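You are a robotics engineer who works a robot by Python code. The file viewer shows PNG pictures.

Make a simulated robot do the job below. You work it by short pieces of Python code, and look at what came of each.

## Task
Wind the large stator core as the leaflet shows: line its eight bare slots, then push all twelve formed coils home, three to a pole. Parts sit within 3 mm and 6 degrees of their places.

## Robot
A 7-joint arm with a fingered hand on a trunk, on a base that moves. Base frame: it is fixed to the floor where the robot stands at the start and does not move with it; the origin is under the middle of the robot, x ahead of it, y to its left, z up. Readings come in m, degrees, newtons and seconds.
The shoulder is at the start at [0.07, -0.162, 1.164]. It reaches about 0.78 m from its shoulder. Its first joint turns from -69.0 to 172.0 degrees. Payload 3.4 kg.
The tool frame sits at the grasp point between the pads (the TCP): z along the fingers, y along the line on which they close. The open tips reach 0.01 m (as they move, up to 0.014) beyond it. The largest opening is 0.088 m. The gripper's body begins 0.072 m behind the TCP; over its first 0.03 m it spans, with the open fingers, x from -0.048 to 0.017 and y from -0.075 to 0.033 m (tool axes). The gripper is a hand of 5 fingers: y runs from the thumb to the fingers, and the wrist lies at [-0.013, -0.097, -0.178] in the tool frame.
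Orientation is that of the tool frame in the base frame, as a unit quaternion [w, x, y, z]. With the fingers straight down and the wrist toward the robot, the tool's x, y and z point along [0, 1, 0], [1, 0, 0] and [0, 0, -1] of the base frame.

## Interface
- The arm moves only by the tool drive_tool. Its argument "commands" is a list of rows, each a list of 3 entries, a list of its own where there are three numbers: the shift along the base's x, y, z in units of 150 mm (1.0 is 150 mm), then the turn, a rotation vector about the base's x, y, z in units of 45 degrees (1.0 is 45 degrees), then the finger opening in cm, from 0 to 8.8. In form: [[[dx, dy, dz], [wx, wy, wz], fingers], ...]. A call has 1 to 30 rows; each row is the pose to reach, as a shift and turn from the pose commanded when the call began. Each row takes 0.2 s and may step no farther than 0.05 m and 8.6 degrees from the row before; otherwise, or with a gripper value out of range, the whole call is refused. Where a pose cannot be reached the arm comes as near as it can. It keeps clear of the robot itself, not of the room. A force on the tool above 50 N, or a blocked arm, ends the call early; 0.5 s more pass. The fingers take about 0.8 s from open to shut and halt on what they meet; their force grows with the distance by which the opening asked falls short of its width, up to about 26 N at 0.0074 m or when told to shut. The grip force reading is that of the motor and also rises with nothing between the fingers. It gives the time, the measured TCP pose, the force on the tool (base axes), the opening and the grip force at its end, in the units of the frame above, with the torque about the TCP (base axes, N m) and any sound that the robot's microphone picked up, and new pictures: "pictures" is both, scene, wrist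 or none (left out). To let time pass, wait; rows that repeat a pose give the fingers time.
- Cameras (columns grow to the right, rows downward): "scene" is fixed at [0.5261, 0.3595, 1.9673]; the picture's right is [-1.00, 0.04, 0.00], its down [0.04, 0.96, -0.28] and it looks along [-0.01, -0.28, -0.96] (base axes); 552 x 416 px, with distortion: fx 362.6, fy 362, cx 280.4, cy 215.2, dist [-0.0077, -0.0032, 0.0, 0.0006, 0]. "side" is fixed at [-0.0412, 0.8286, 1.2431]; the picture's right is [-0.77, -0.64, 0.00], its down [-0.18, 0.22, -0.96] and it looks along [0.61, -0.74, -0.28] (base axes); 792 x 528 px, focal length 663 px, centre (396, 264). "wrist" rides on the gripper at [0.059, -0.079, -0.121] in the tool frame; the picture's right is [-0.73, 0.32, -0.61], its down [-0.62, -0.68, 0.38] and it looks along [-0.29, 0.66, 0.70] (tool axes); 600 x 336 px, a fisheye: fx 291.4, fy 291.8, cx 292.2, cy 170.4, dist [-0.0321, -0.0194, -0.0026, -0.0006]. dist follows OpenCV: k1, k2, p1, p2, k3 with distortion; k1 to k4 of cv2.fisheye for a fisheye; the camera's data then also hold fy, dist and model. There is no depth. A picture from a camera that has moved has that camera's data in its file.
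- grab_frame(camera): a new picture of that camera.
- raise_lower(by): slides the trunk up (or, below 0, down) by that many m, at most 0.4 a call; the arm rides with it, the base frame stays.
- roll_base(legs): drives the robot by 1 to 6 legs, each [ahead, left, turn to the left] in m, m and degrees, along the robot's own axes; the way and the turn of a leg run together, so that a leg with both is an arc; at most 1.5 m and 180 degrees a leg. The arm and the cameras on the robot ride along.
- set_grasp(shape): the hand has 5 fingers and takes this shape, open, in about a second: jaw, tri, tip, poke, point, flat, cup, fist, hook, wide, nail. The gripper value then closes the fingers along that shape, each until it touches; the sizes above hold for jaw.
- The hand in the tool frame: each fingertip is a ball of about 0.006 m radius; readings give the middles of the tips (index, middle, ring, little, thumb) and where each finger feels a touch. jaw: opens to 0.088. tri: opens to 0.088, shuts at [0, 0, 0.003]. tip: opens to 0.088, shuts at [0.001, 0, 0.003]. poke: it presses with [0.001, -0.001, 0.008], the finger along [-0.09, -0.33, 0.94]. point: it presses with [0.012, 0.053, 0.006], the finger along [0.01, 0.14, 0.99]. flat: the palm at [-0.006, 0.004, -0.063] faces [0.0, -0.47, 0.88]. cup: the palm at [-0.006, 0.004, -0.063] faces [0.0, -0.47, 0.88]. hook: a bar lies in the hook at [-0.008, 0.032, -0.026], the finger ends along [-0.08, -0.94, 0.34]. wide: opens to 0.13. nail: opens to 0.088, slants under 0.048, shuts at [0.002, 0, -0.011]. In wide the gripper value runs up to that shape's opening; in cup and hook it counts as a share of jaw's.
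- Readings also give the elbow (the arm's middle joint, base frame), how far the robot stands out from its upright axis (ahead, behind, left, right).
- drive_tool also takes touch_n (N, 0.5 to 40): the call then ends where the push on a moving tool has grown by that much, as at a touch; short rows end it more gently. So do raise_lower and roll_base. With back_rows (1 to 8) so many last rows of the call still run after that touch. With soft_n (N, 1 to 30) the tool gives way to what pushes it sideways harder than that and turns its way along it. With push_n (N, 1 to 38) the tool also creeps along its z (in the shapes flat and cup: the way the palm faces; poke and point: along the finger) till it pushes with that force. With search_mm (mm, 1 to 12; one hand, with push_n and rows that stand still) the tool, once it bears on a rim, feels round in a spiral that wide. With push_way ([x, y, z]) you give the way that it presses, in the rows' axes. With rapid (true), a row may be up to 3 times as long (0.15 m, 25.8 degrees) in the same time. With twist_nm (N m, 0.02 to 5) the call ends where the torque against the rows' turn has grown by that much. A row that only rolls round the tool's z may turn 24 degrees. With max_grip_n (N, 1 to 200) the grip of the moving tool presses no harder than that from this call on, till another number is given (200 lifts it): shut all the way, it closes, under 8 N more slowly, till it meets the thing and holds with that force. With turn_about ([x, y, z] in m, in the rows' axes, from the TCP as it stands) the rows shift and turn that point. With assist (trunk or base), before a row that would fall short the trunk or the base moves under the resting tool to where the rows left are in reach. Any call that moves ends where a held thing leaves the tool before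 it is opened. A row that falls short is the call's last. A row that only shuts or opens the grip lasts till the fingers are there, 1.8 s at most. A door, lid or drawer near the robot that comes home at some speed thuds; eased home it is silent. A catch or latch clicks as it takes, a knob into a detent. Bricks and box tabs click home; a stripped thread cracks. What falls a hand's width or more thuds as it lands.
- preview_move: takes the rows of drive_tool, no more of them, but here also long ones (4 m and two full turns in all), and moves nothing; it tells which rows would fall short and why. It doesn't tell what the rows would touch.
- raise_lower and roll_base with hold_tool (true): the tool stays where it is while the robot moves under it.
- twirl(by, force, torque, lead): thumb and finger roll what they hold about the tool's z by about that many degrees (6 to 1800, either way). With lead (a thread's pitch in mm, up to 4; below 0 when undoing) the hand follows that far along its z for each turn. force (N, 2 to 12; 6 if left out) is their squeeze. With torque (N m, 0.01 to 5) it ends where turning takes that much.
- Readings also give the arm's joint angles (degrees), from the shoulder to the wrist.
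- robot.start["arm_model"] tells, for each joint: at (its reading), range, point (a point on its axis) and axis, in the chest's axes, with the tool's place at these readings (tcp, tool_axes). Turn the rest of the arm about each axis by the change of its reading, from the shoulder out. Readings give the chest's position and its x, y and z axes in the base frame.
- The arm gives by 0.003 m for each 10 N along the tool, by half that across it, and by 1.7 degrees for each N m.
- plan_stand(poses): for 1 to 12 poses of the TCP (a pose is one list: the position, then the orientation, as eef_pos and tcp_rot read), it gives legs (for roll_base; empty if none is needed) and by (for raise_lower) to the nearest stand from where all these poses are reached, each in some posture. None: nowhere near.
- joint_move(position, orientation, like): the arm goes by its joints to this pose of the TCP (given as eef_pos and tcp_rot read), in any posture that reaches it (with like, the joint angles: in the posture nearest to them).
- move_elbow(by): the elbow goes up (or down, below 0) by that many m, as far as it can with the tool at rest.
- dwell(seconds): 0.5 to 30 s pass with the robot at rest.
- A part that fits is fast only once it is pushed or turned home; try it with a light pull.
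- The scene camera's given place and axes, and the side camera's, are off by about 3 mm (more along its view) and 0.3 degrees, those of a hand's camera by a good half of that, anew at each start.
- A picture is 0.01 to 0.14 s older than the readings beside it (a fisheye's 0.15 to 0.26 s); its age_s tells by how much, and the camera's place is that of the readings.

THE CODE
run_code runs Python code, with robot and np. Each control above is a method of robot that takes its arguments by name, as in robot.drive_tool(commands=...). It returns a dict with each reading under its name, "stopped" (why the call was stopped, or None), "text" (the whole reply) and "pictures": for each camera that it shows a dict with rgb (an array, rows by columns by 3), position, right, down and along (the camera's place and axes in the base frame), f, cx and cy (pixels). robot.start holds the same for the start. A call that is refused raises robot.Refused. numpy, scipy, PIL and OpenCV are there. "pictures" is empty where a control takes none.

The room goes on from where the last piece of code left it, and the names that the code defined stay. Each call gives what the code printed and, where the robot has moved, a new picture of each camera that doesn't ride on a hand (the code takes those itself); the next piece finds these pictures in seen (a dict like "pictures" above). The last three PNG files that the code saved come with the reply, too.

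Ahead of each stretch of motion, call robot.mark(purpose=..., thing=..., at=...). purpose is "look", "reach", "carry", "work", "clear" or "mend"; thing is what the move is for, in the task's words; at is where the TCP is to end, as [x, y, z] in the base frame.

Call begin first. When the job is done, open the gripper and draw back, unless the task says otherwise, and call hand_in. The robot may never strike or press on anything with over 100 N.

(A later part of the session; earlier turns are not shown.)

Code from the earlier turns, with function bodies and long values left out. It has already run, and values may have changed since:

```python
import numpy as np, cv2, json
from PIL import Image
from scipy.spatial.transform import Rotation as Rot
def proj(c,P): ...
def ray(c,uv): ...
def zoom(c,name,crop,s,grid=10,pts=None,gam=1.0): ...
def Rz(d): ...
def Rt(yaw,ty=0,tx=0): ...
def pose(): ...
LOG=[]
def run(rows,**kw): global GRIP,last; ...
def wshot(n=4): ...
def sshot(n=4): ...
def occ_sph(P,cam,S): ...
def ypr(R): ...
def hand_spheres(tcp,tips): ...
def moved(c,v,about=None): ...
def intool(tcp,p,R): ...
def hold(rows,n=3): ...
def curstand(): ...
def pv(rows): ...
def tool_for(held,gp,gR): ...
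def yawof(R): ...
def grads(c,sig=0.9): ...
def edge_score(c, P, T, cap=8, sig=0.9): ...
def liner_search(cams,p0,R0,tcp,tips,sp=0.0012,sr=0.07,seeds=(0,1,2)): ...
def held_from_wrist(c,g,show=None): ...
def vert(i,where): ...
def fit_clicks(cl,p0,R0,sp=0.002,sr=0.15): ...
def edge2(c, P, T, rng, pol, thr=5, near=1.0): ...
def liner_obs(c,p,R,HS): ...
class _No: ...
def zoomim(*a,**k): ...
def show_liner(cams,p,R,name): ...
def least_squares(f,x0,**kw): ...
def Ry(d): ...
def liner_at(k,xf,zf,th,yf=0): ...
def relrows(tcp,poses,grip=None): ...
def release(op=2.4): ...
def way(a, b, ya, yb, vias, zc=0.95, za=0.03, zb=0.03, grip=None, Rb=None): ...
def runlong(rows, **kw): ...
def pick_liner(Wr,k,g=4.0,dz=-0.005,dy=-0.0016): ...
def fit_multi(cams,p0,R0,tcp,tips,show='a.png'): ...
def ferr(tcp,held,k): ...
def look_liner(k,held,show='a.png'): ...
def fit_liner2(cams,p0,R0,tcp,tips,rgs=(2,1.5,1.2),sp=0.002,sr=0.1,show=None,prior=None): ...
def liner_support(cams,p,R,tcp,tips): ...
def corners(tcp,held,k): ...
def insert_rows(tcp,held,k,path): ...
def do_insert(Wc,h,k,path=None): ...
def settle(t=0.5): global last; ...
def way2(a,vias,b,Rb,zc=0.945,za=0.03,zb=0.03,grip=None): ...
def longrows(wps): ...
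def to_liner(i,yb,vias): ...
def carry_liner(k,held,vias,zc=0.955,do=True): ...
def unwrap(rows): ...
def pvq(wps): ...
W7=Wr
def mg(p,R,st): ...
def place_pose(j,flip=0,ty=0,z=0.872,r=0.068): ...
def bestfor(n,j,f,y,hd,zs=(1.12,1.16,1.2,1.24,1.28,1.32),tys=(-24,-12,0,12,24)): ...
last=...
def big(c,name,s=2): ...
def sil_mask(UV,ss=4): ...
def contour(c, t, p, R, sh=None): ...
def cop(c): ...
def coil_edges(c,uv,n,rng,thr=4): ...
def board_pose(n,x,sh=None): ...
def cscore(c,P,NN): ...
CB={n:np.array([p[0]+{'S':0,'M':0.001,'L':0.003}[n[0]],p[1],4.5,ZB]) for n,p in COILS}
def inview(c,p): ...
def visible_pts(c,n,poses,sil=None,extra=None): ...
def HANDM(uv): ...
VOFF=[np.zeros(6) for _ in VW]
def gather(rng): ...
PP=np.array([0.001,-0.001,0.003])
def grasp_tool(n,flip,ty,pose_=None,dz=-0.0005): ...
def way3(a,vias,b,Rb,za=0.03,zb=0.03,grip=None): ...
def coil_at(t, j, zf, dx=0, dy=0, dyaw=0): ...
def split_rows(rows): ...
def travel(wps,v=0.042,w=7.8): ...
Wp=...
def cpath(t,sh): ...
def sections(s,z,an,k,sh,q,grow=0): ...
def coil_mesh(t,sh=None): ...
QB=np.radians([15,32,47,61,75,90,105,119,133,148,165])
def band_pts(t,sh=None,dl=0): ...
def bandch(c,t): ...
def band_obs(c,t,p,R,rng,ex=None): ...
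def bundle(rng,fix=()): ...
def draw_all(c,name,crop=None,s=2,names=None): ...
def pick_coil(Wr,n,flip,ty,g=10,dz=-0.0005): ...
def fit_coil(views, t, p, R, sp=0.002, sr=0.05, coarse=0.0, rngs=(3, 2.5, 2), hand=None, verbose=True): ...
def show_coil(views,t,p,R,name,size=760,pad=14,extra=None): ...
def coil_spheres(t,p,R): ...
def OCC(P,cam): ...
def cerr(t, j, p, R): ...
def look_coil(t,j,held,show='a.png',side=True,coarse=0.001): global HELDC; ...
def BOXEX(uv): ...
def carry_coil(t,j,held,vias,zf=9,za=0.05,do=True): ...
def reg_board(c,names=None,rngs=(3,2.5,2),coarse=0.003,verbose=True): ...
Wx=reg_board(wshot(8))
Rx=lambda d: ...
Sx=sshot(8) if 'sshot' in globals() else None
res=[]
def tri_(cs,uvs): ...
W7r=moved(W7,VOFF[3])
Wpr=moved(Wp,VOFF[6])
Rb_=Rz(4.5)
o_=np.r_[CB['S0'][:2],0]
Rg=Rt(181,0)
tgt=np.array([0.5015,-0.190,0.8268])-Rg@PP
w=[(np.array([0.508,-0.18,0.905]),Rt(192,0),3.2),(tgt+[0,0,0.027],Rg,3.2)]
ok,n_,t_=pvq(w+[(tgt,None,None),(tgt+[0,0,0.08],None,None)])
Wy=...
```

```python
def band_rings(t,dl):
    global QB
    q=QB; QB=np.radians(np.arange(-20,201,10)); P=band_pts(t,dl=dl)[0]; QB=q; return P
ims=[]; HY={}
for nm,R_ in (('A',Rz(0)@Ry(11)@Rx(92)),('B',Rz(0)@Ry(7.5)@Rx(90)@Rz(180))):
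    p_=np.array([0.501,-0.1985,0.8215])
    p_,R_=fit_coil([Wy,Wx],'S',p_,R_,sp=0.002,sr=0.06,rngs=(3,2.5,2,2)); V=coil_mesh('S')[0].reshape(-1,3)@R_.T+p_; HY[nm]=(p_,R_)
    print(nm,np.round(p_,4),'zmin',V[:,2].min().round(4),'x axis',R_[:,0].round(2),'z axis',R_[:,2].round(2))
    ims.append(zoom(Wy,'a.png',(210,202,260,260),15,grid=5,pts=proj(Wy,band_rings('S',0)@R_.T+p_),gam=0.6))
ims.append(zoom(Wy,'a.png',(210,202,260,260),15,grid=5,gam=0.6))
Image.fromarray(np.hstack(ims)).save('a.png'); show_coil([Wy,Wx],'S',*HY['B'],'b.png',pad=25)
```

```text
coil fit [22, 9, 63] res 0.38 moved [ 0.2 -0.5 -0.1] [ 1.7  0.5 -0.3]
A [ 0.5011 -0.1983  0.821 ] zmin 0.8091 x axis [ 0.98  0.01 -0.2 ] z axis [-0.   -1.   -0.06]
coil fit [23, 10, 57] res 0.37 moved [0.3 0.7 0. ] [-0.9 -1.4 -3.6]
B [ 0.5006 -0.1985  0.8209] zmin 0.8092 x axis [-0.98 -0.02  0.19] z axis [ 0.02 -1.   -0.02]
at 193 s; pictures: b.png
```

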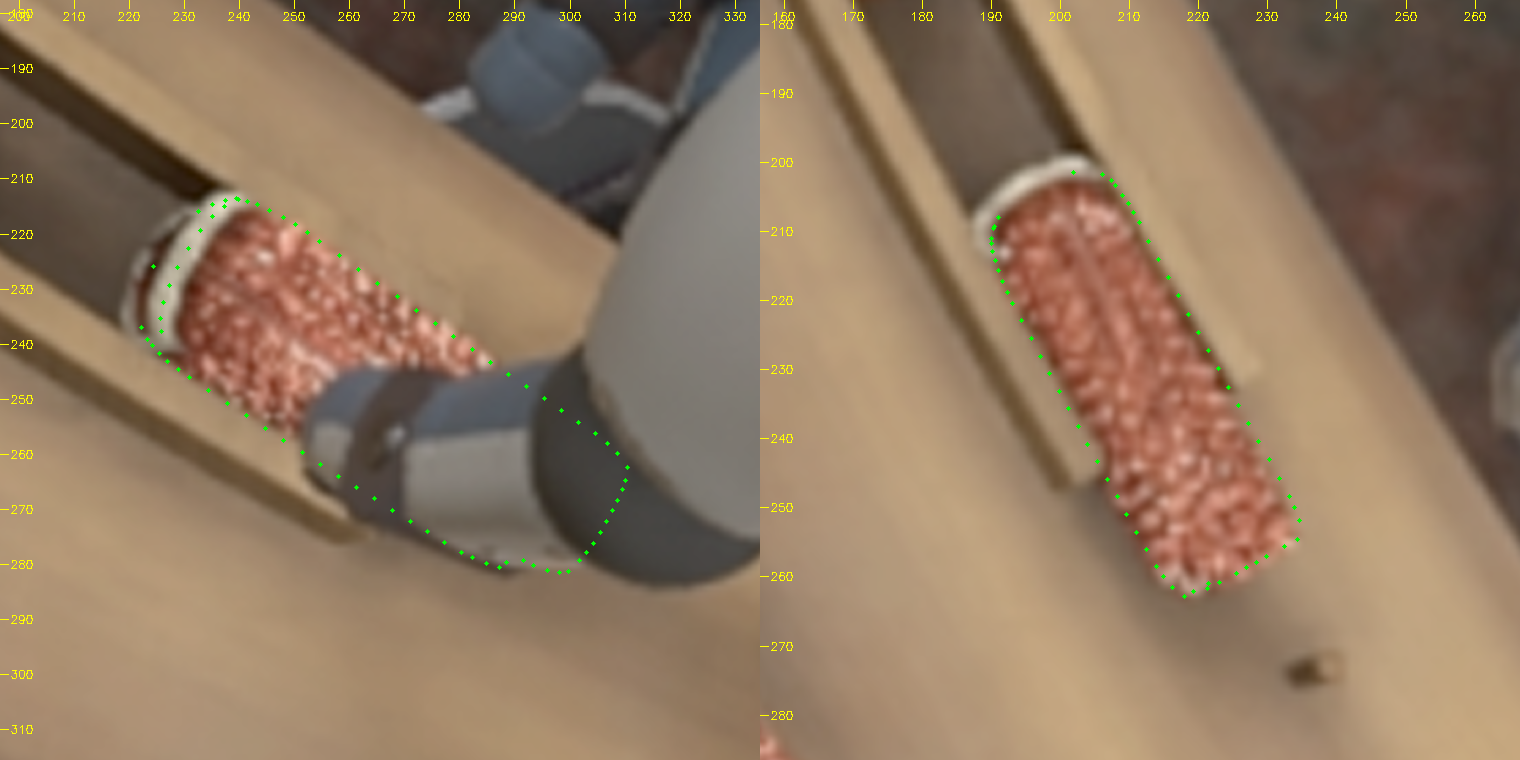

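```python
p,R=Wy['tcp']; Rg=Rt(182,0); tgt=np.array([0.497,-0.191,0.8262])-Rg@np.array([0.0005,-0.0005,0.003]); d=tgt-p; H=-d[2]; print(np.round(d*1000,1))
ds=[np.r_[d[:2]*0.8,-0.25*H],np.r_[d[:2],-0.55*H],np.r_[d[:2],-0.85*H],d,d]
rows=relrows(Wy['tcp'],[(p+x,Rg) for x in ds])
if pv(rows):
    r=run(rows,touch_n=3)
    if not r['stopped']:
        run([[[0,0,0],[0,0,0],0.0]],max_grip_n=3); settle(0.5); print(last['fingertips'][0],last['fingertips'][4],last['touch'] if 'touch' in last else None,last['gripper_width'],last['mean force'])
    Wz=reg_board(wshot(8)); print(np.round(Wz['tcp'][0],4)); zoom(Wz,'a.png',(220,170,340,290),8,gam=0.7)
```

```text
[ -1.7  -4.1 -28.9]
5 every row is in reach
t 194.9 pos [ 0.4974 -0.1902  0.8294] yaw -178.2 F [0.2, 0.3, -0.4] T [0.04, -0.01, 0.01] w 0.0314 ff 0.0 stop None
    joints allow a turn about the tool's z of: [10.0, -110.0]
t 196.2 pos [ 0.4976 -0.1901  0.8294] yaw -178.2 F [0.1, -0.5, -0.1] T [0.02, -0.02, 0.0] w 0.0151 ff 2.9 stop None
    mean force: [0.17, 0.19, 0.24] | touch: [[0.0004, 0.0092, -0.0024], -, -, -, [0.0002, -0.0081, 0.0]] | joints allow a turn about the tool's z of: [0.0, -110.0]
[0.0009, 0.0113, 0.0026] [-0.0008, -0.0124, 0.0028] [[0.0008, 0.0087, -0.0025], None, None, None, [0.0014, -0.0092, 0.0018]] 0.0104 [0.5, -0.36, 0.83]
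board reg [-1.3 -0.1 -0.3] [ 0.09  0.   -0.04] 294 0.44
[ 0.4962 -0.1903  0.8295]
at 197 s; pictures: scene, side, a.png
```

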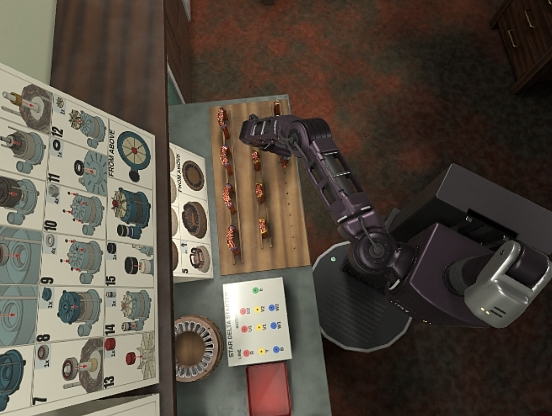

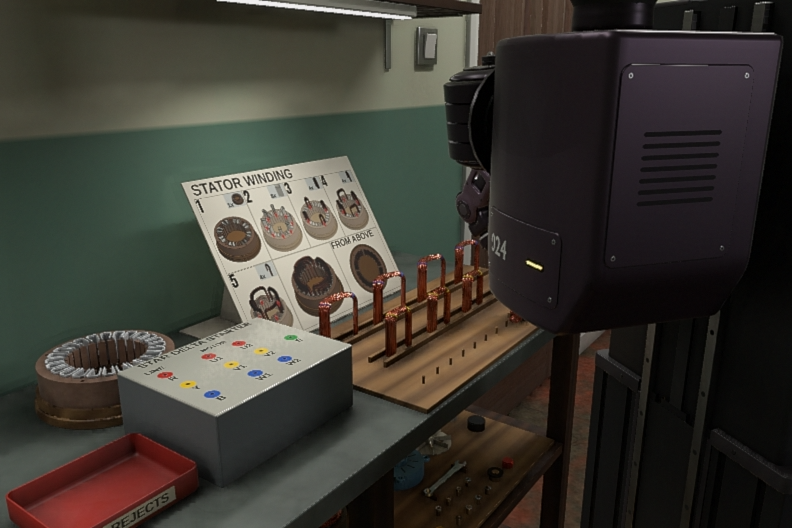

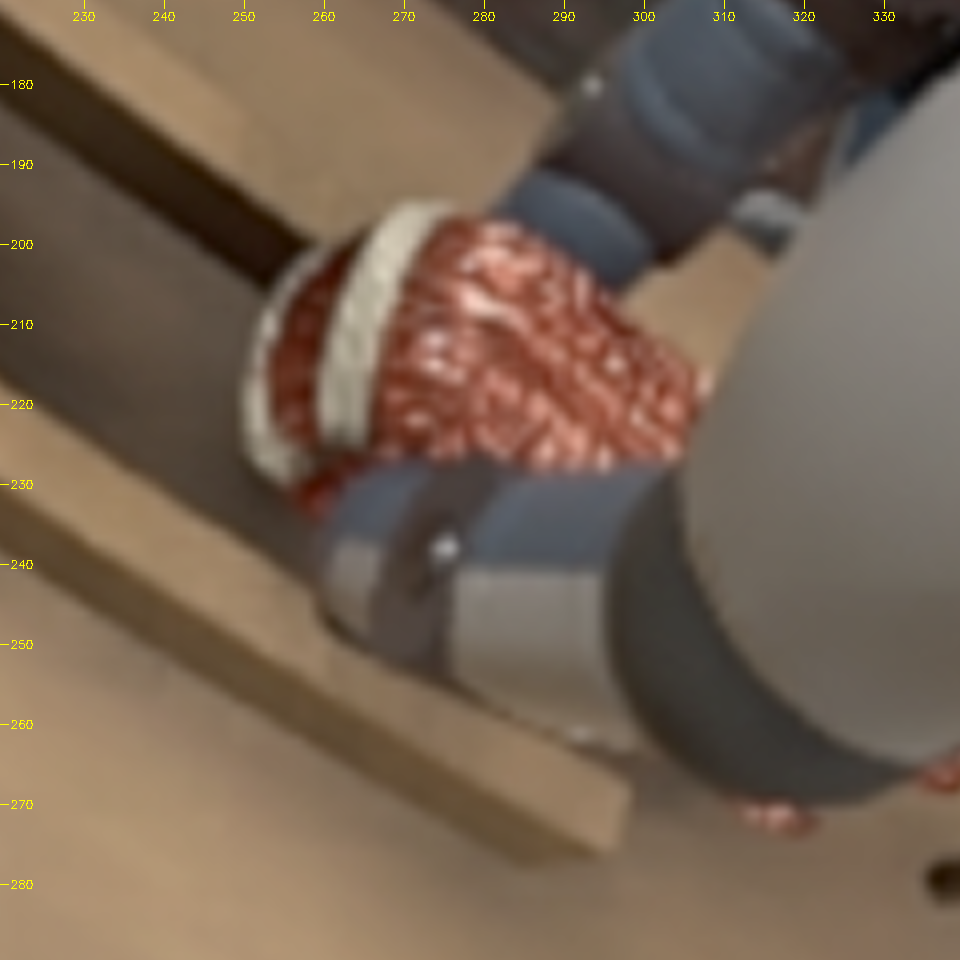

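```python
print(robot.grab_frame(camera='wrist')['text'][:600] if False else '')
Wz=reg_board(wshot(8)); ims=[]
for nm in 'AB':
    best_=None
    for roll in (-5,5,15):
        R_=Rz(4)@Ry(roll)@Rx(90)@Rz(0 if nm=='A' else 180); p_=np.array([0.496,-0.1985,0.823])
        p_,R_=fit_coil([Wz],'S',p_,R_,sp=0.003,sr=0.1,rngs=(4,3,2.5,2,2)); V=coil_mesh('S')[0].reshape(-1,3)@R_.T+p_
        print(nm,np.round(p_,4),'zmin',V[:,2].min().round(4),'x axis',R_[:,0].round(2),'z axis',R_[:,2].round(2))
        if roll==5: HY[nm]=(p_,R_)
    p_,R_=HY[nm]; ims.append(zoom(Wz,'c.png',(242,186,312,246),11,grid=5,pts=np.vstack([proj(Wz,band_rings('S',0)@R_.T+p_),contour(Wz,'S',p_,R_)[2]]),gam=0.6))
Image.fromarray(np.hstack(ims)).save('a.png')
```

```text
board reg [-1.3 -0.1 -0.3] [ 0.1  -0.   -0.05] 296 0.41
coil fit [13, 8] res 0.33 moved [1.7 3.9 2.1] [-2.3 -0.8 -7.9]
A [ 0.4975 -0.2005  0.8271] zmin 0.8129 x axis [ 1.    0.05 -0.05] z axis [ 0.06 -1.    0.04]
coil fit [11, 8] res 0.19 moved [0.  2.4 1.5] [-3.5 -2.5  3.1]
A [ 0.4964 -0.2     0.8253] zmin 0.81 x axis [ 1.    0.03 -0.03] z axis [ 0.03 -1.    0.06]
coil fit [13, 9] res 0.31 moved [0.5 5.  2.4] [-2.8 -1.2 11.7]
A [ 0.498  -0.2008  0.8277] zmin 0.813 x axis [ 1.    0.05 -0.06] z axis [ 0.06 -1.    0.05]
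coil fit [9, 9] res 0.15 moved [ 0.3 -0.6  0.9] [ 4.3 -0.4 -1.2]
B [ 0.4958 -0.1995  0.8236] zmin 0.8076 x axis [-0.99 -0.08 -0.07] z axis [ 0.07 -0.99  0.08]
coil fit [9, 9] res 0.15 moved [ 0.4 -0.5  0.9] [ 4.4 -0.7  7.7]
B [ 0.4957 -0.1994  0.8236] zmin 0.8075 x axis [-1.   -0.09 -0.05] z axis [ 0.08 -0.99  0.08]
coil fit [9, 9] res 0.14 moved [ 0.5 -0.6  1. ] [ 4.5 -0.1 17.7]
B [ 0.4958 -0.1995  0.8237] zmin 0.8077 x axis [-1.   -0.08 -0.05] z axis [ 0.08 -0.99  0.08]
at 197 s; pictures: c.png, a.png
```

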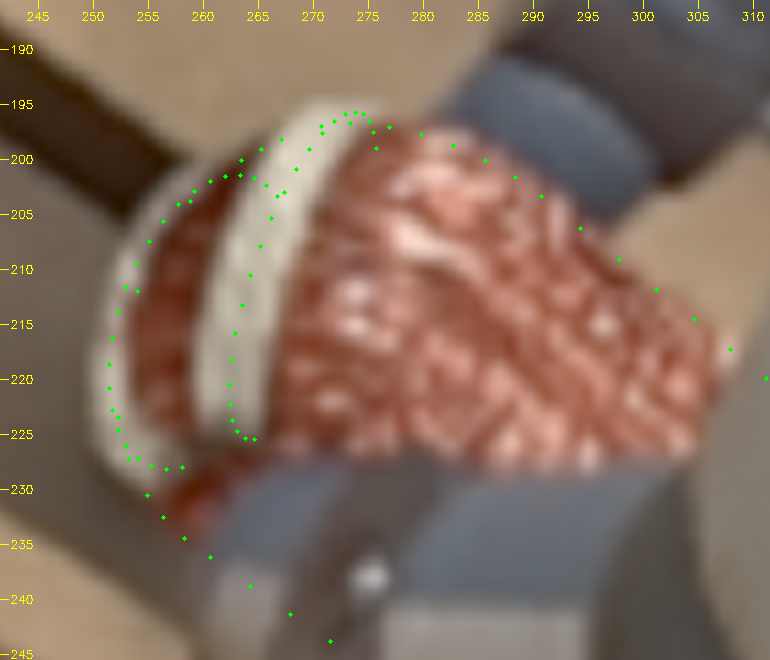

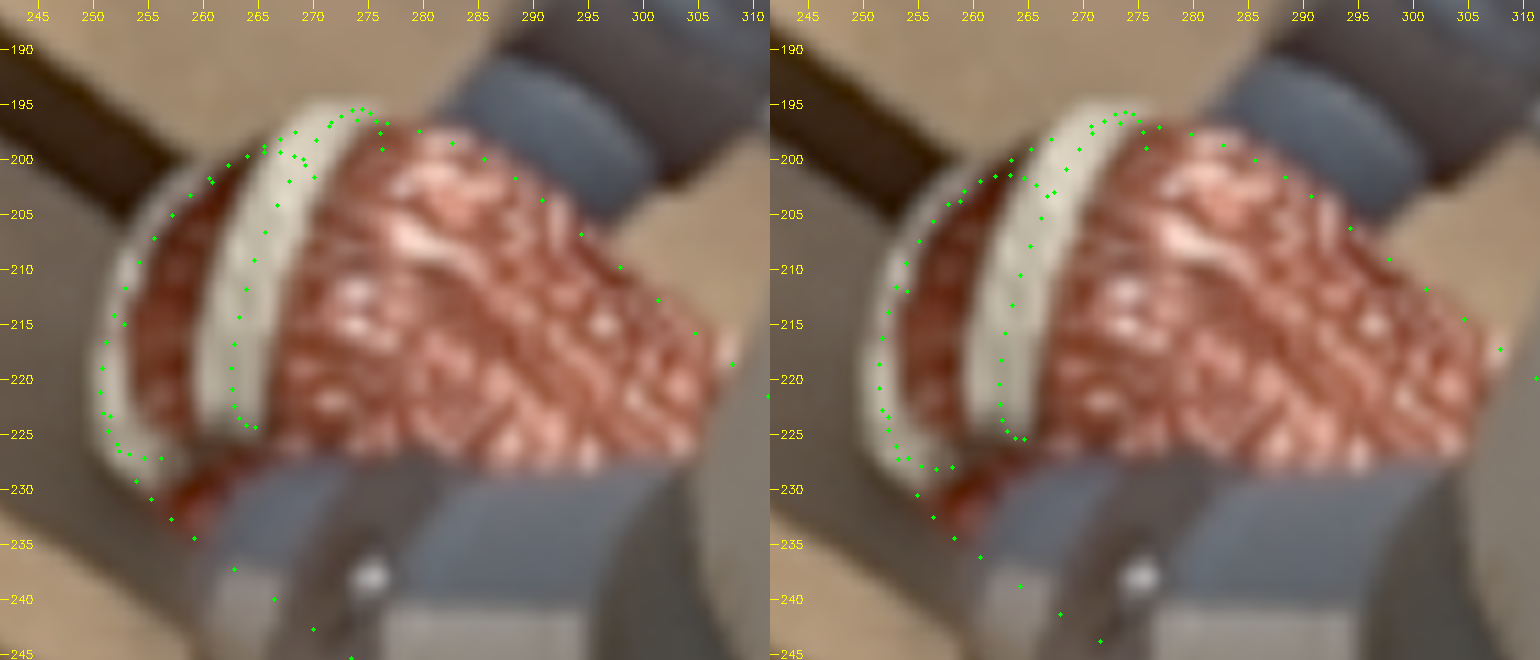

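```python
def state(t=0.5):
    settle(t); print('w',last['gripper_width'],'ff',last['finger_force'],'F',last['mean force'],'tips',last['fingertips'][0],last['fingertips'][4],'touch',last.get('touch'))
rows=[[(np.array([0,0.0,z])/0.15).tolist(),[0,0,0],0.0] for z in (0.003,0.008,0.014,0.019,0.022,0.022)]
run(rows); state(0.6)
Wz=reg_board(wshot(8)); zoom(Wz,'a.png',(220,170,340,290),8,gam=0.7)
for nm in 'AB':
    R_=Rx(-28)@HY[nm][1]; piv=np.array([0.496,-0.191,0.826]); p_=piv+[0,0,0.022]+Rx(-28)@(HY[nm][0]-piv)
    p_,R_=fit_coil([Wz],'S',p_,R_,sp=0.003,sr=0.2,rngs=(5,4,3,2.5,2,2)); V=coil_mesh('S')[0].reshape(-1,3)@R_.T+p_
    print(nm,np.round(p_,4),'zmin',V[:,2].min().round(4),'x axis',R_[:,0].round(2),'z axis',R_[:,2].round(2)); show_coil([Wz],'S',p_,R_,'b.png' if nm=='A' else 'c.png'); HY[nm+'2']=(p_,R_)
```

```text
t 198.4 pos [ 0.4974 -0.191   0.8512] yaw -178.2 F [0.6, 0.2, -0.8] T [0.0, -0.03, -0.03] w 0.0096 ff 2.7 stop None
    touch: [[0.0009, 0.0111, -0.0072], -, -, -, [0.0004, -0.0067, -0.0017]] | joints allow a turn about the tool's z of: [10.0, -110.0]
w 0.0097 ff 3.3 F [0.6, -0.04, -0.8] tips [0.0011, 0.0085, 0.0024] [0.0005, -0.0096, 0.0021] touch [[0.0011, 0.011, -0.0077], None, None, None, [-0.0004, -0.0071, -0.0018]]
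board reg [-0.9  0.3 -0.2] [ 0.01 -0.   -0.1 ] 311 0.37
coil fit [19, 12] res 0.37 moved [10.2 13.5 16.5] [-5.5  2.5 -2.7]
A [ 0.5074 -0.2061  0.8713] zmin 0.8284 x axis [ 0.99  0.02 -0.1 ] z axis [ 0.08 -0.8   0.6 ]
coil fit [20, 14] res 0.2 moved [ 0.1 -6.6  5.5] [5.9 4.8 0.7]
B [ 0.4958 -0.2008  0.8583] zmin 0.8147 x axis [-1.   -0.04 -0.06] z axis [-0.01 -0.79  0.62]
at 199 s; pictures: scene, side, a.png, b.png, c.png
```

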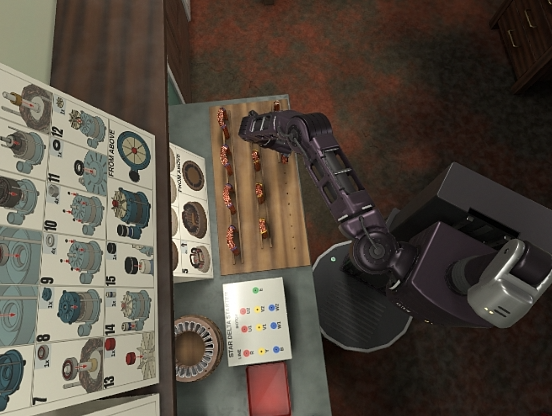

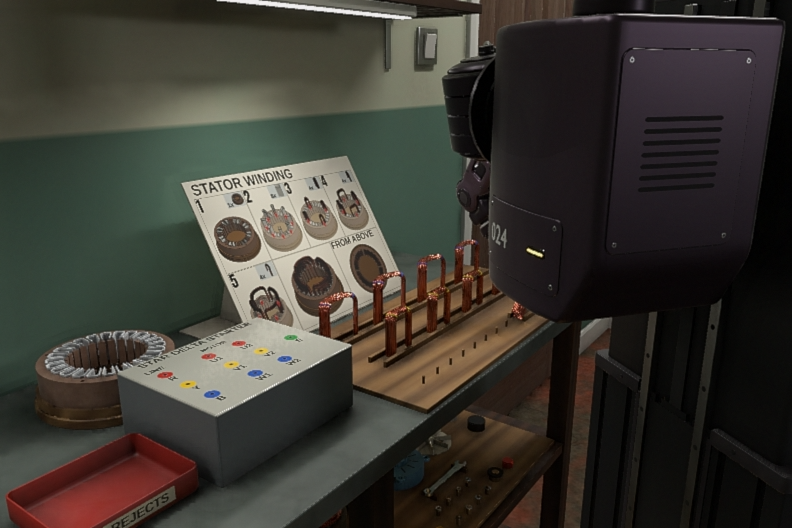

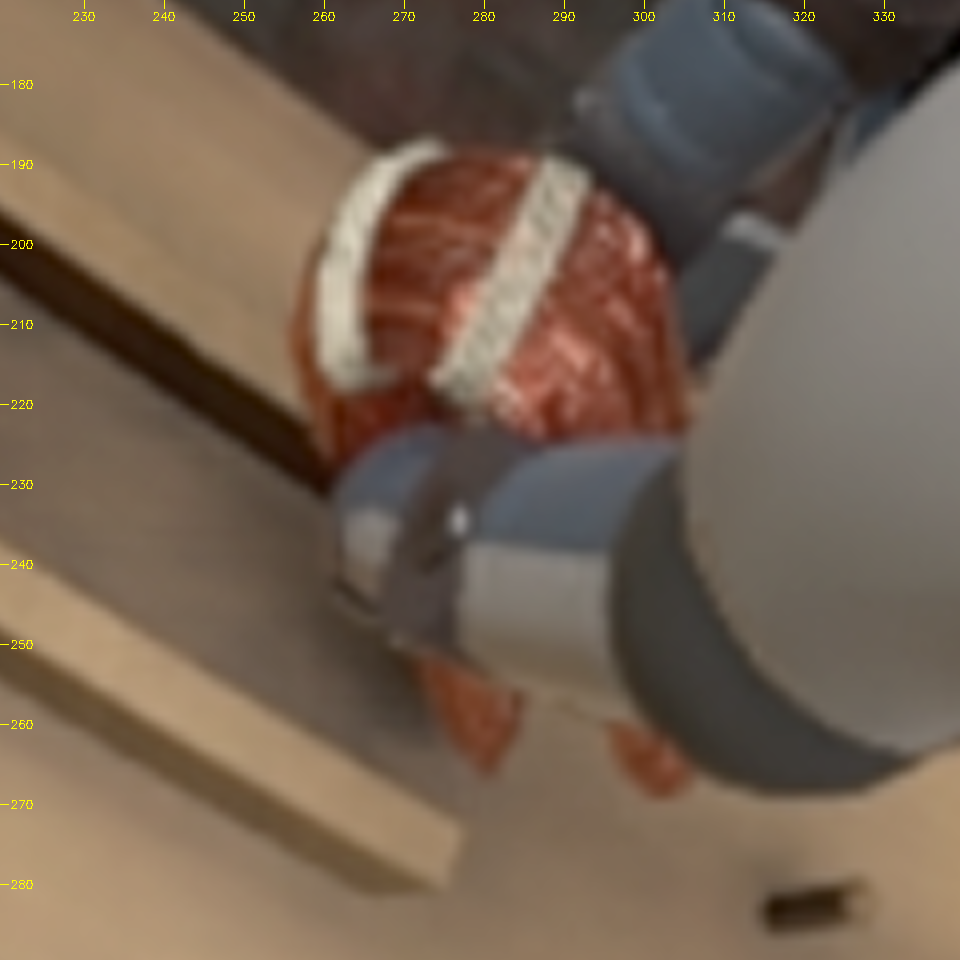

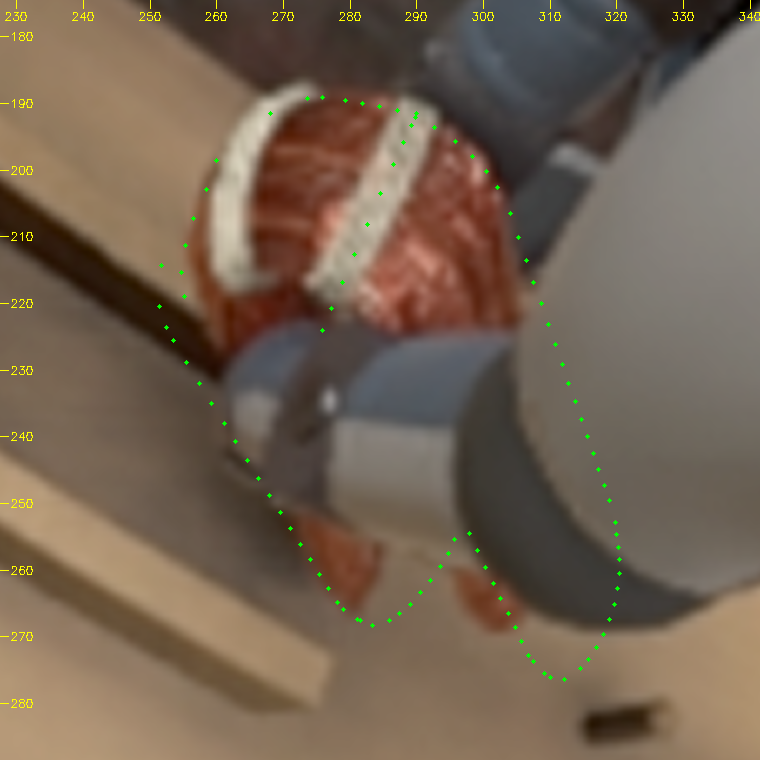

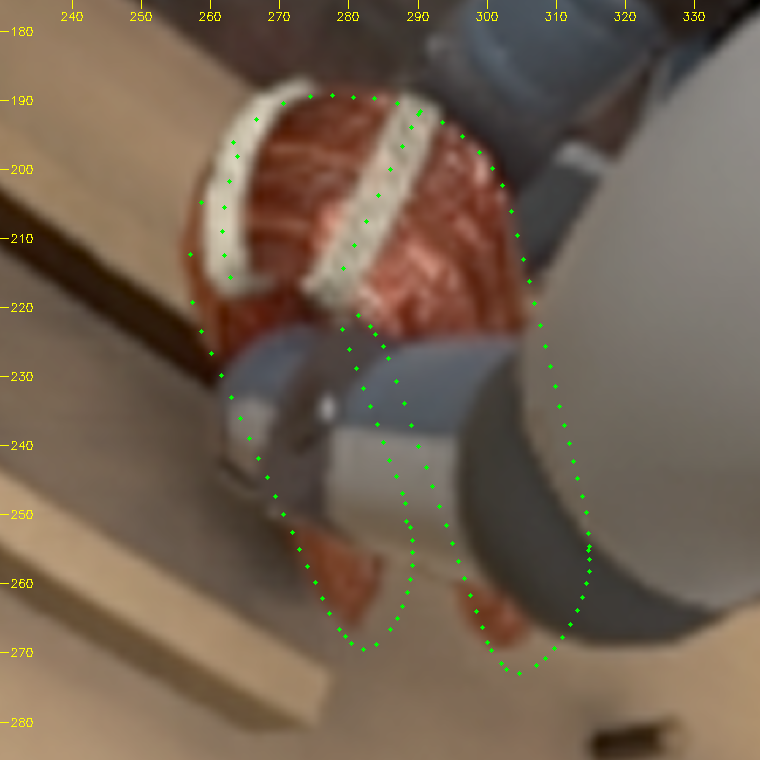

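```python
rows=[[(np.array([0,y,z])/0.15).tolist(),[0,0,0],0.0] for y,z in ((0.001,0.003),(0.003,0.007),(0.005,0.011),(0.007,0.015),(0.009,0.018),(0.011,0.021),(0.012,0.024),(0.012,0.027),(0.012,0.027))]
run(rows); state(1.0)
Wz=reg_board(wshot(8)); zoom(Wz,'a.png',(210,170,330,290),8,gam=0.7)
def search_coil(c,t,p0,R0,rxs,rys,rzs=(0,),top=3):
    V=coil_mesh(t)[0]; out=[]
    for rx in rxs:
        for ry in rys:
            for rz in rzs:
                R=R0@Rz(rz)@Rx(rx)@Ry(ry); I,NN,uv,_=contour(c,t,p0,R); P=V[I[:,0],I[:,1]]@R.T+p0
                ok=~occ_sph(P,c['position'],hand_spheres(c['tcp'],c['tips']))&~HANDM(uv); out.append((cscore(c,P[ok],NN[ok]),rx,ry,rz,R))
    out.sort(key=lambda a:-a[0]); print([tuple(np.round(o[:4],1)) for o in out[:top]]); return out[0][4]
p,R=Wz['tcp']; p_=p+R@[0.002,0.002,-0.009]; R_=search_coil(Wz,'S',p_,Rz(182),range(-30,31,4),range(-16,17,4))
p_,R_=fit_coil([Wz],'S',p_,R_,sp=0.003,sr=0.1,rngs=(5,4,3,2.5,2,2)); V=coil_mesh('S')[0].reshape(-1,3)@R_.T+p_
hc=intool(Wz['tcp'],p_,R_); print(np.round(p_,4),'zmin',V[:,2].min().round(4),np.round(ypr(R_),1),np.round(hc[0]*1000,1)); show_coil([Wz],'S',p_,R_,'b.png')
```

```text
t 200.9 pos [ 0.4973 -0.1805  0.8797] yaw -178.2 F [0.9, 0.3, -0.2] T [0.01, 0.0, 0.0] w 0.0101 ff 3.3 stop None
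    touch: [[0.0, 0.0141, -0.015], -, -, -, [0.0, -0.0061, -0.003]] | joints allow a turn about the tool's z of: [20.0, -120.0]
w 0.0101 ff 2.9 F [-0.06, 0.13, -0.52] tips [0.0014, 0.0078, 0.003] [0.0007, -0.0078, 0.0017] touch [[0.0001, 0.0153, -0.0154], None, None, None, [-0.0004, -0.0065, -0.0025]]
board reg [-1.1  1.  -0.7] [ 0.21  0.   -0.  ] 328 0.3
[(np.float64(4.1), np.float64(-18.0), np.float64(-8.0), np.float64(0.0)), (np.float64(2.7), np.float64(-18.0), np.float64(-12.0), np.float64(0.0)), (np.float64(2.7), np.float64(-18.0), np.float64(-4.0), np.float64(0.0))]
coil fit [44, 14] res 0.2 moved [-1.5  3.3  4. ] [-3.4 -0.3  5.6]
[ 0.497  -0.1852  0.8894] zmin 0.8336 [-170.1   -6.   -22.2] [  6.3  -0.  -11.6]
at 202 s; pictures: scene, side, a.png, b.png
```

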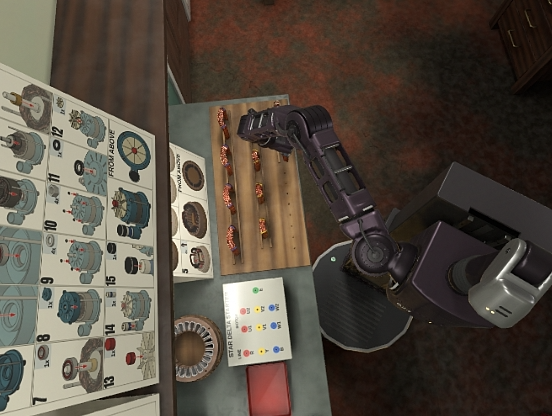

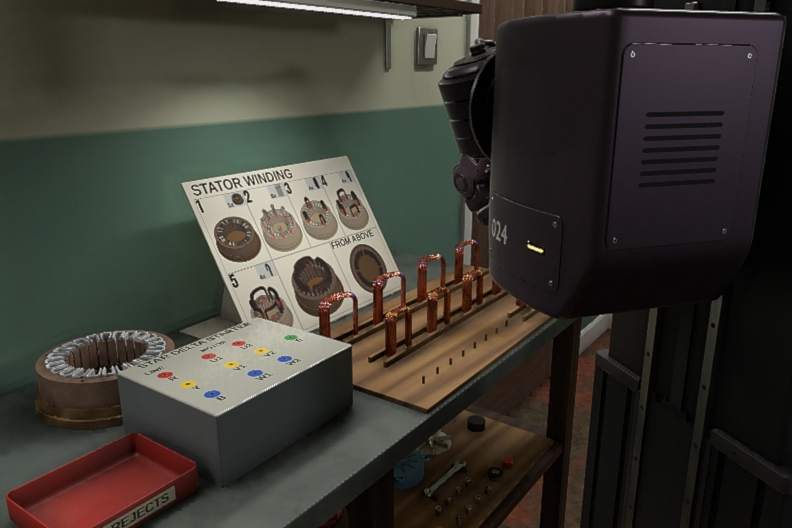

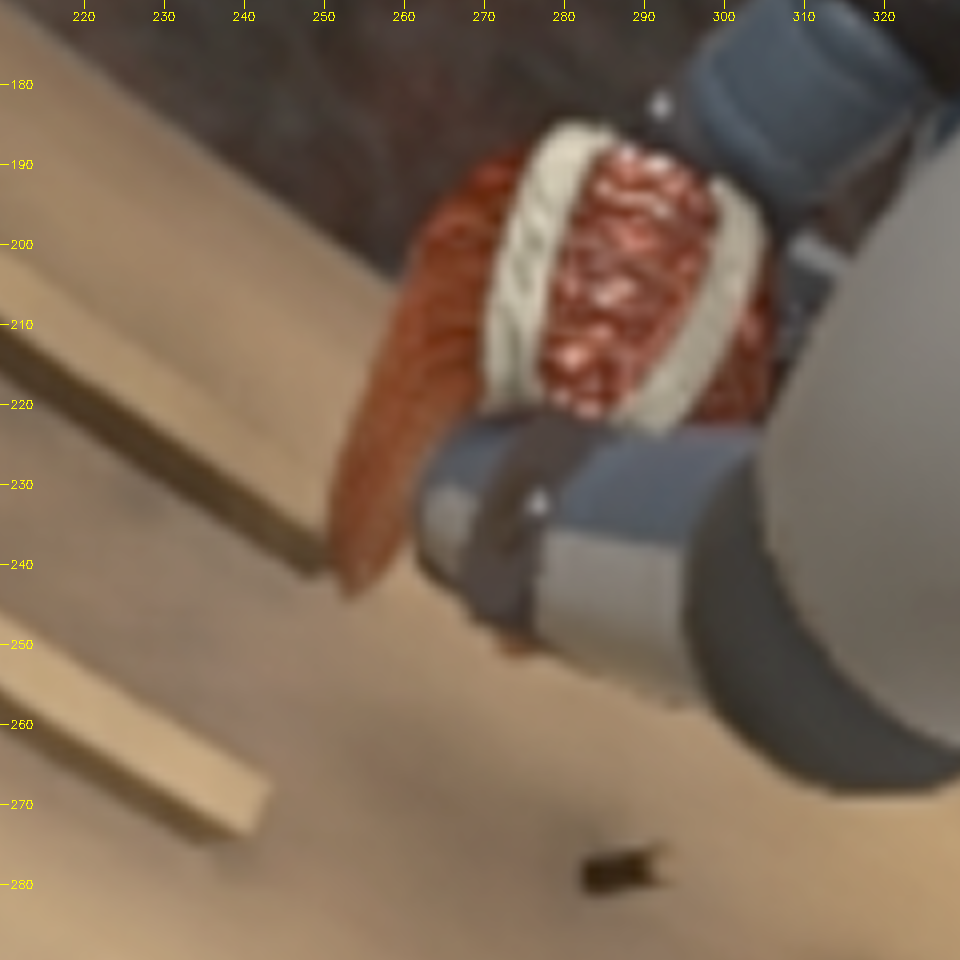

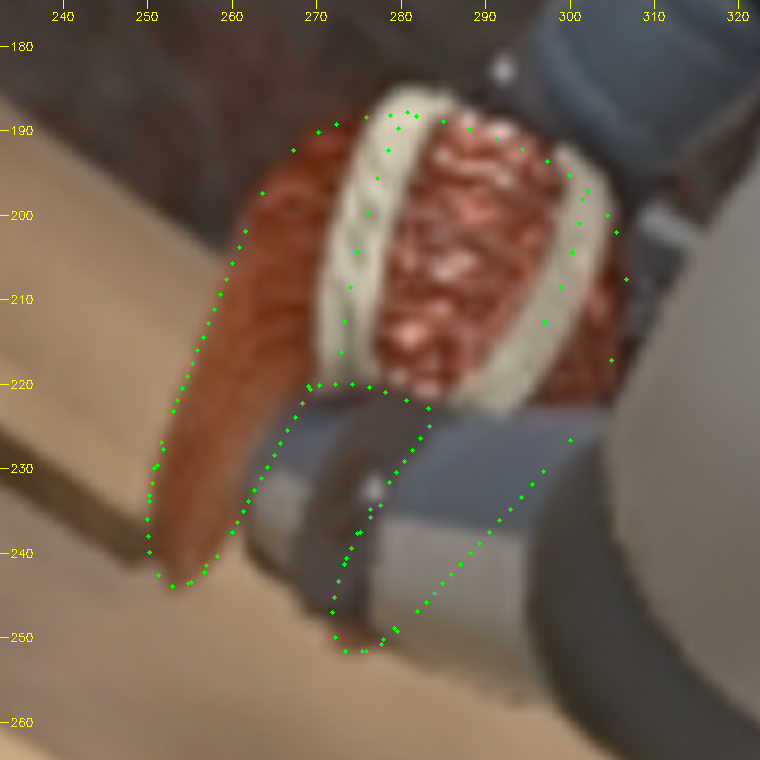

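```python
print(curstand(),last['joint angles'])
for j in (0,1,3):
    a=tool_for(hc,*coil_at('S',j,9)); b=tool_for(hc,*coil_at('S',j,-28))
    print(j,np.round(a[0],3),round(yawof(a[1]),1),np.round(a[1][:,2],2),mg(*b,curstand()),[mg(*b,(*curstand()[:3],z)) for z in (1.14,1.18,1.22,1.26,1.3)])
p0,R0=pose()
for j,vias in ((3,[(0.53,-0.13,0.965,-140,5),(0.58,-0.04,0.97,-100,10),(0.66,0.14,0.97,-70,15),(0.76,0.32,0.965,-57,20)]),(0,[(0.53,-0.13,0.965,-135,0),(0.58,-0.04,0.97,-85,5),(0.65,0.12,0.97,-30,10),(0.75,0.33,0.965,15,18)])):
    carry_coil('S',j,hc,vias,za=0.03,do=False)
```

```text
(np.float64(0.1505), np.float64(0.2615), np.float64(57.8), 1.207) [69.9, 127.3, -140.4, 70.2, 121.4, -72.5, 158.6]
0 [0.847 0.471 0.913] 36.0 [-0.32  0.21 -0.92] 37 [30, 34, 39, 25, -1]
1 [0.76  0.479 0.913] 126.0 [-0.21 -0.32 -0.92] -1 [-1, -1, -1, -1, -1]
3 [0.84  0.384 0.913] -54.0 [ 0.21  0.32 -0.92] 9 [13, 5, 11, 14, 15]
23 would fall short: row 23 (row 23: joint 1 at its end (1 is at the shoulder); short by 0.015 m and 0.0 degrees; another posture of the arm reaches the last pose; with assist the robot looks for a place from which the rows are in reach)
29 every row is in reach
at 202 s; pictures: scene, side
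```

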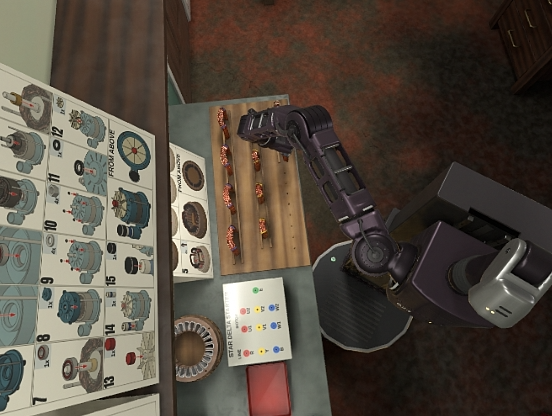

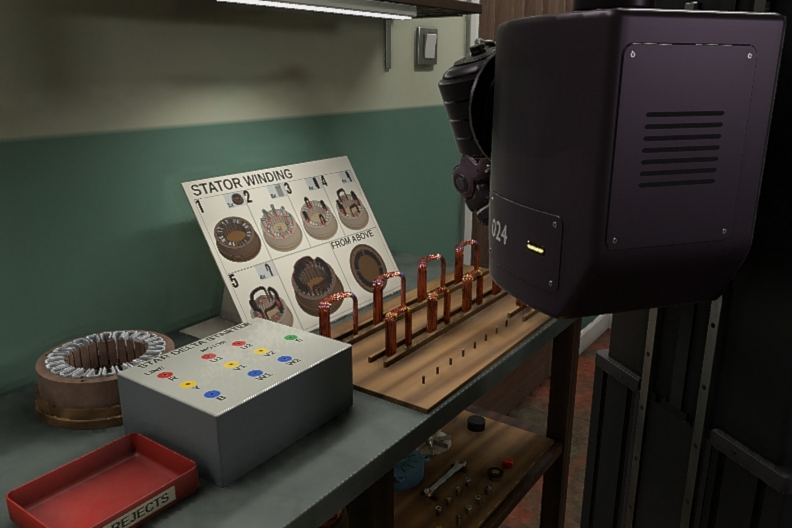

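```python
T_,J_='S',0
if carry_coil(T_,J_,hc,[(0.53,-0.13,0.965,-135,6),(0.58,-0.04,0.97,-85,12),(0.65,0.12,0.97,-30,18),(0.75,0.33,0.965,15,21)],za=0.03,zf=12):
    print(last['gripper_width'],last['fingertips'][0],last['fingertips'][4],last.get('touch')); Wc,Dc,h=look_coil(T_,J_,hc)
```

```text
29 would fall short: row 28, 29 (row 28: joint 1 at its end (1 is at the shoulder); short by 0.024 m and 2.0 degrees; another posture of the arm reaches the last pose; with assist the robot looks for a place from which the rows are in reach)
at 202 s; pictures: scene, side
```

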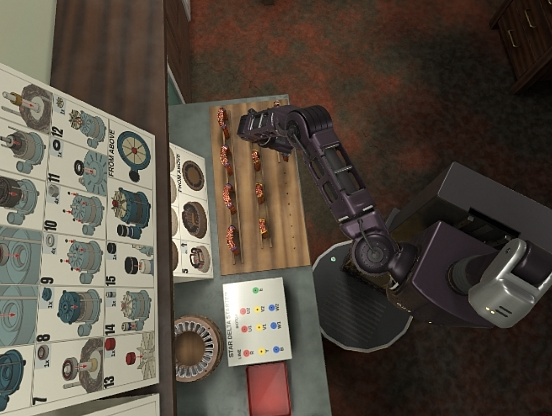

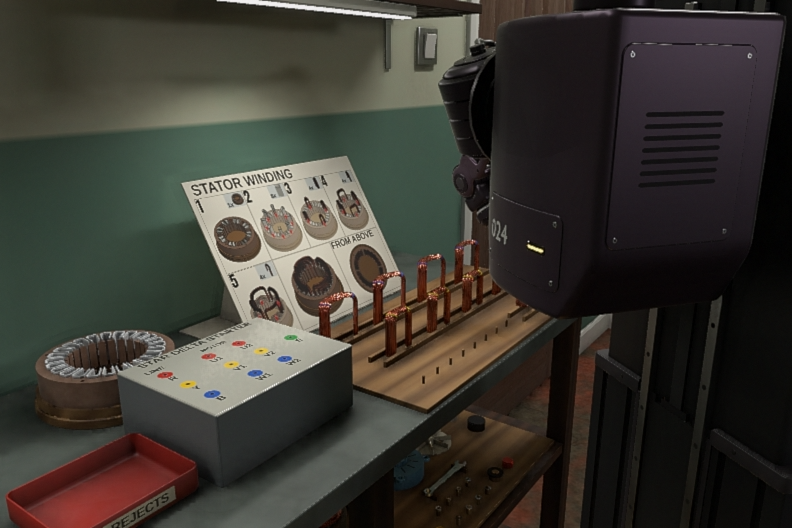

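```python
cands=[[(0.55,-0.15,0.965,-135,6),(0.63,-0.07,0.97,-85,10),(0.71,0.10,0.97,-25,14),(0.77,0.33,0.965,20,20)],
       [(0.55,-0.15,0.965,-135,0),(0.63,-0.07,0.97,-85,5),(0.71,0.10,0.97,-25,10),(0.77,0.33,0.965,20,18)],
       [(0.53,-0.13,0.965,-135,0),(0.58,-0.04,0.97,-85,5),(0.65,0.12,0.97,-30,10),(0.75,0.33,0.965,15,18)]]
def route_ok(t,j,held,vias,zf=9,za=0.05,depth=-30):
    p0,R0=pose(); gp_,gR_=tool_for(held,*coil_at(t,j,zf)); e=tool_for(held,*coil_at(t,j,depth))
    ok,n_,tx=pvq(way3(p0,vias,gp_,gR_,za=za,zb=0.025)+[(e[0],e[1],None)]); print(n_,tx[:130]); return ok
def carry_coil(t,j,held,cands,zf=9,za=0.05,depth=-30):
    p0,R0=pose(); gp_,gR_=tool_for(held,*coil_at(t,j,zf)); e=tool_for(held,*coil_at(t,j,depth))
    for vias in cands:
        if route_ok(t,j,held,vias,zf,za,depth): break
    else: return False
    robot.mark(purpose='carry',thing={'S':'small','M':'middle','L':'large'}[t]+' coil',at=[float(v) for v in e[0]])
    if not travel(way3(p0,vias,gp_,gR_,za=za,zb=0.025),v=0.036,w=7.2): return False
    state(0.7); return True
if carry_coil(T_,J_,hc,cands,za=0.03,zf=12): Wc,Dc,h=look_coil(T_,J_,hc)
```

```text
30 would fall short: row 29, 30 (row 29: joint 1 at its end (1 is at the shoulder); short by 0.018 m and 2.0 degrees; another posture
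30 every row is in reach
18 every row is in reach
t 206.1 pos [ 0.6622 -0.0011  0.9693] yaw -60.7 F [0.6, -0.8, -0.4] T [0.01, 0.0, -0.01] w 0.0081 ff 2.8 stop None
    touch: [[-0.0003, 0.0133, -0.0134], -, -, -, [0.0005, -0.0066, -0.0045]] | joints allow a turn about the tool's z of: [130.0, -60.0]
    [33.7, 136.1, -96.9, 125.5, 45.6, -44.7, 147.3] [0.4575, 0.0072, 1.3734]
19 every row is in reach
t 211.3 pos [0.846  0.4709 0.9133] yaw 36.3 F [1.1, -0.3, -0.7] T [0.04, 0.03, 0.0] w 0.0031 ff 2.3 stop None
    touch: [[0.0023, 0.0109, -0.0118], -, -, -, [0.0013, -0.0077, -0.007]] | joints allow a turn about the tool's z of: [70.0, -20.0]
    [45.7, 56.3, -27.6, 51.7, 75.2, -62.5, 7.7] [0.6113, 0.2224, 1.0939]
w 0.0031 ff 2.6 F [-0.11, 0.23, -0.87] tips [0.0006, 0.0069, 0.003] [0.0014, -0.008, 0.0034] touch [[0.0025, 0.0102, -0.0123], None, None, None, [0.0007, -0.0072, -0.0063]]
reg [2.3 0.8 1.6] [-0.04  0.39 -0.03] 260 32 0.11
coil fit [33, 9, 52] res 0.26 moved [ 1.3 -1.3 -2.2] [ 2.3 -2.5 -5.7]
in tool [  4.4   1.7 -10.1]
feet [[2.0, 2.7, 7.3], [4.2, 1.8, 8.1]] arch [ 1.1 -0.1 63.3] ypr [-5.6 -1.8  2.7]
at 212 s; pictures: scene, side, a.png
```

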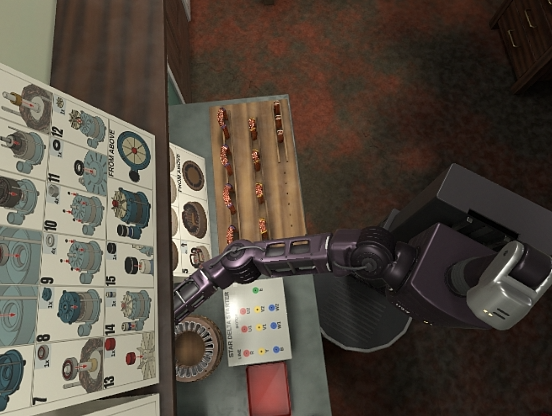

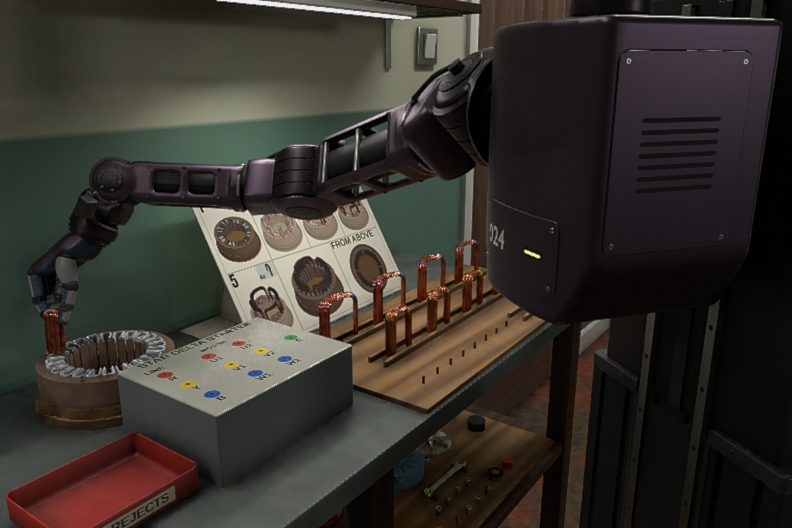

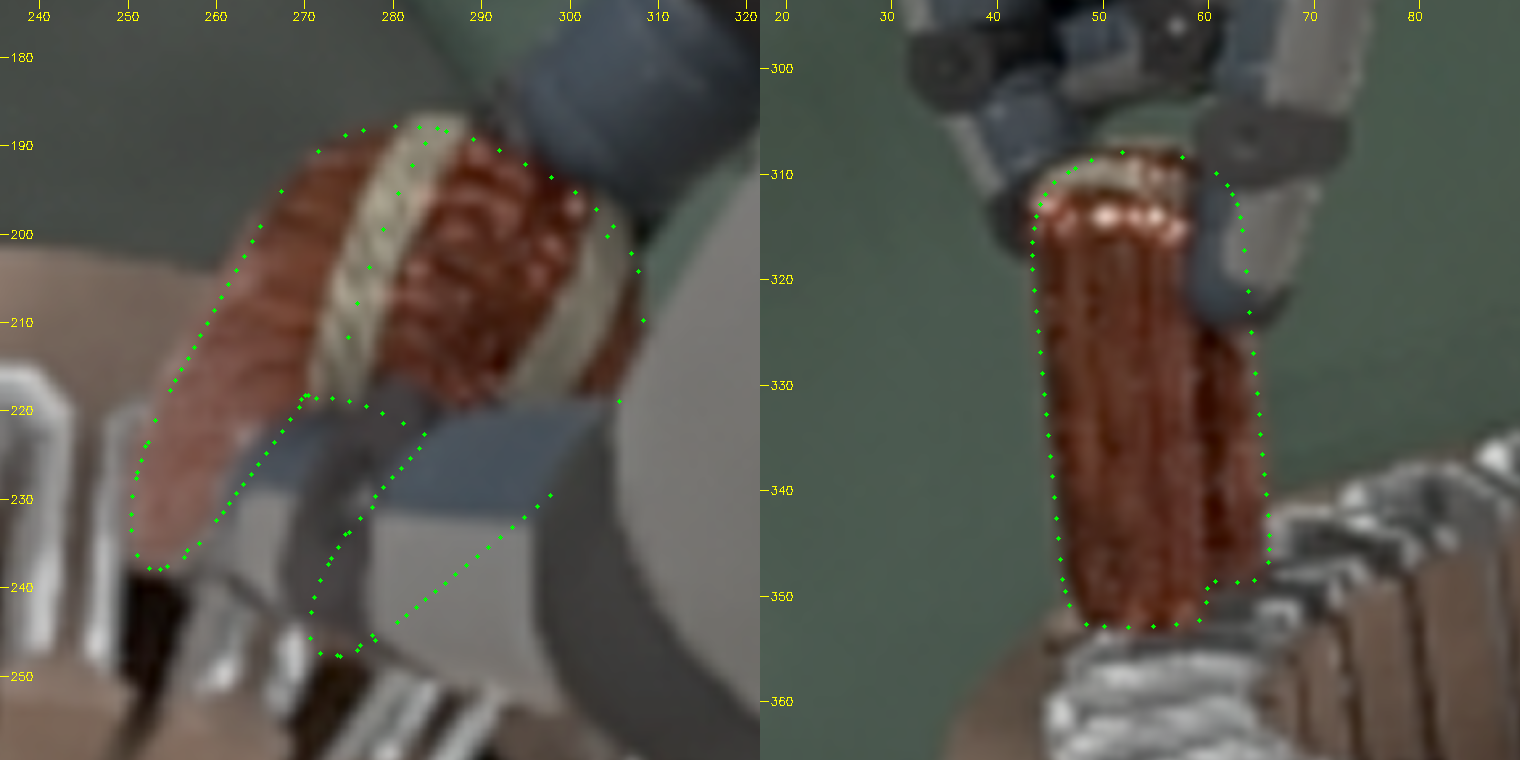

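```python
def align(Wc,h,t,j,zfs,**kw):
    rows=relrows(Wc['tcp'],[tool_for(h,*coil_at(t,j,z,**kw)) for z in zfs]); p=Wc['tcp'][0]
    m=[(np.array(rows[0][0])*0.55).tolist(),(np.array(rows[0][1])*0.55).tolist(),rows[0][2]]
    return [m]+rows
rows=align(Wc,h,T_,J_,(7,6))
if pv(rows):
    run(hold(rows,1)); state(0.6); Wc,Dc,h=look_coil(T_,J_,h,coarse=0)
```

```text
3 every row is in reach
t 213.3 pos [0.8473 0.4705 0.9124] yaw 41.5 F [-0.7, 0.0, -0.4] T [0.03, -0.03, 0.03] w 0.0027 ff 3.1 stop None
    touch: [[0.0005, 0.0117, -0.0124], -, -, -, [-0.0002, -0.0059, -0.0069]] | joints allow a turn about the tool's z of: [70.0, -20.0]
w 0.0027 ff 2.6 F [-0.43, -0.13, -0.73] tips [0.0006, 0.0069, 0.003] [0.0006, -0.0072, 0.0029] touch [[0.001, 0.0112, -0.0119], None, None, None, [0.0005, -0.0057, -0.006]]
reg [ 1.2 -0.2  0.7] [-0.01  0.44  0.06] 275 34 0.1
coil fit [36, 9, 48] res 0.33 moved [ 0.3 -0.6  0.3] [ 2.4 -0.5  4.1]
in tool [  4.    1.9 -10.7]
feet [[1.4, 0.7, 6.1], [0.3, 0.4, 6.7]] arch [ 0.4 -1.8 62. ] ypr [ 4.3 -0.6  2.3]
at 214 s; pictures: scene, side, a.png
```

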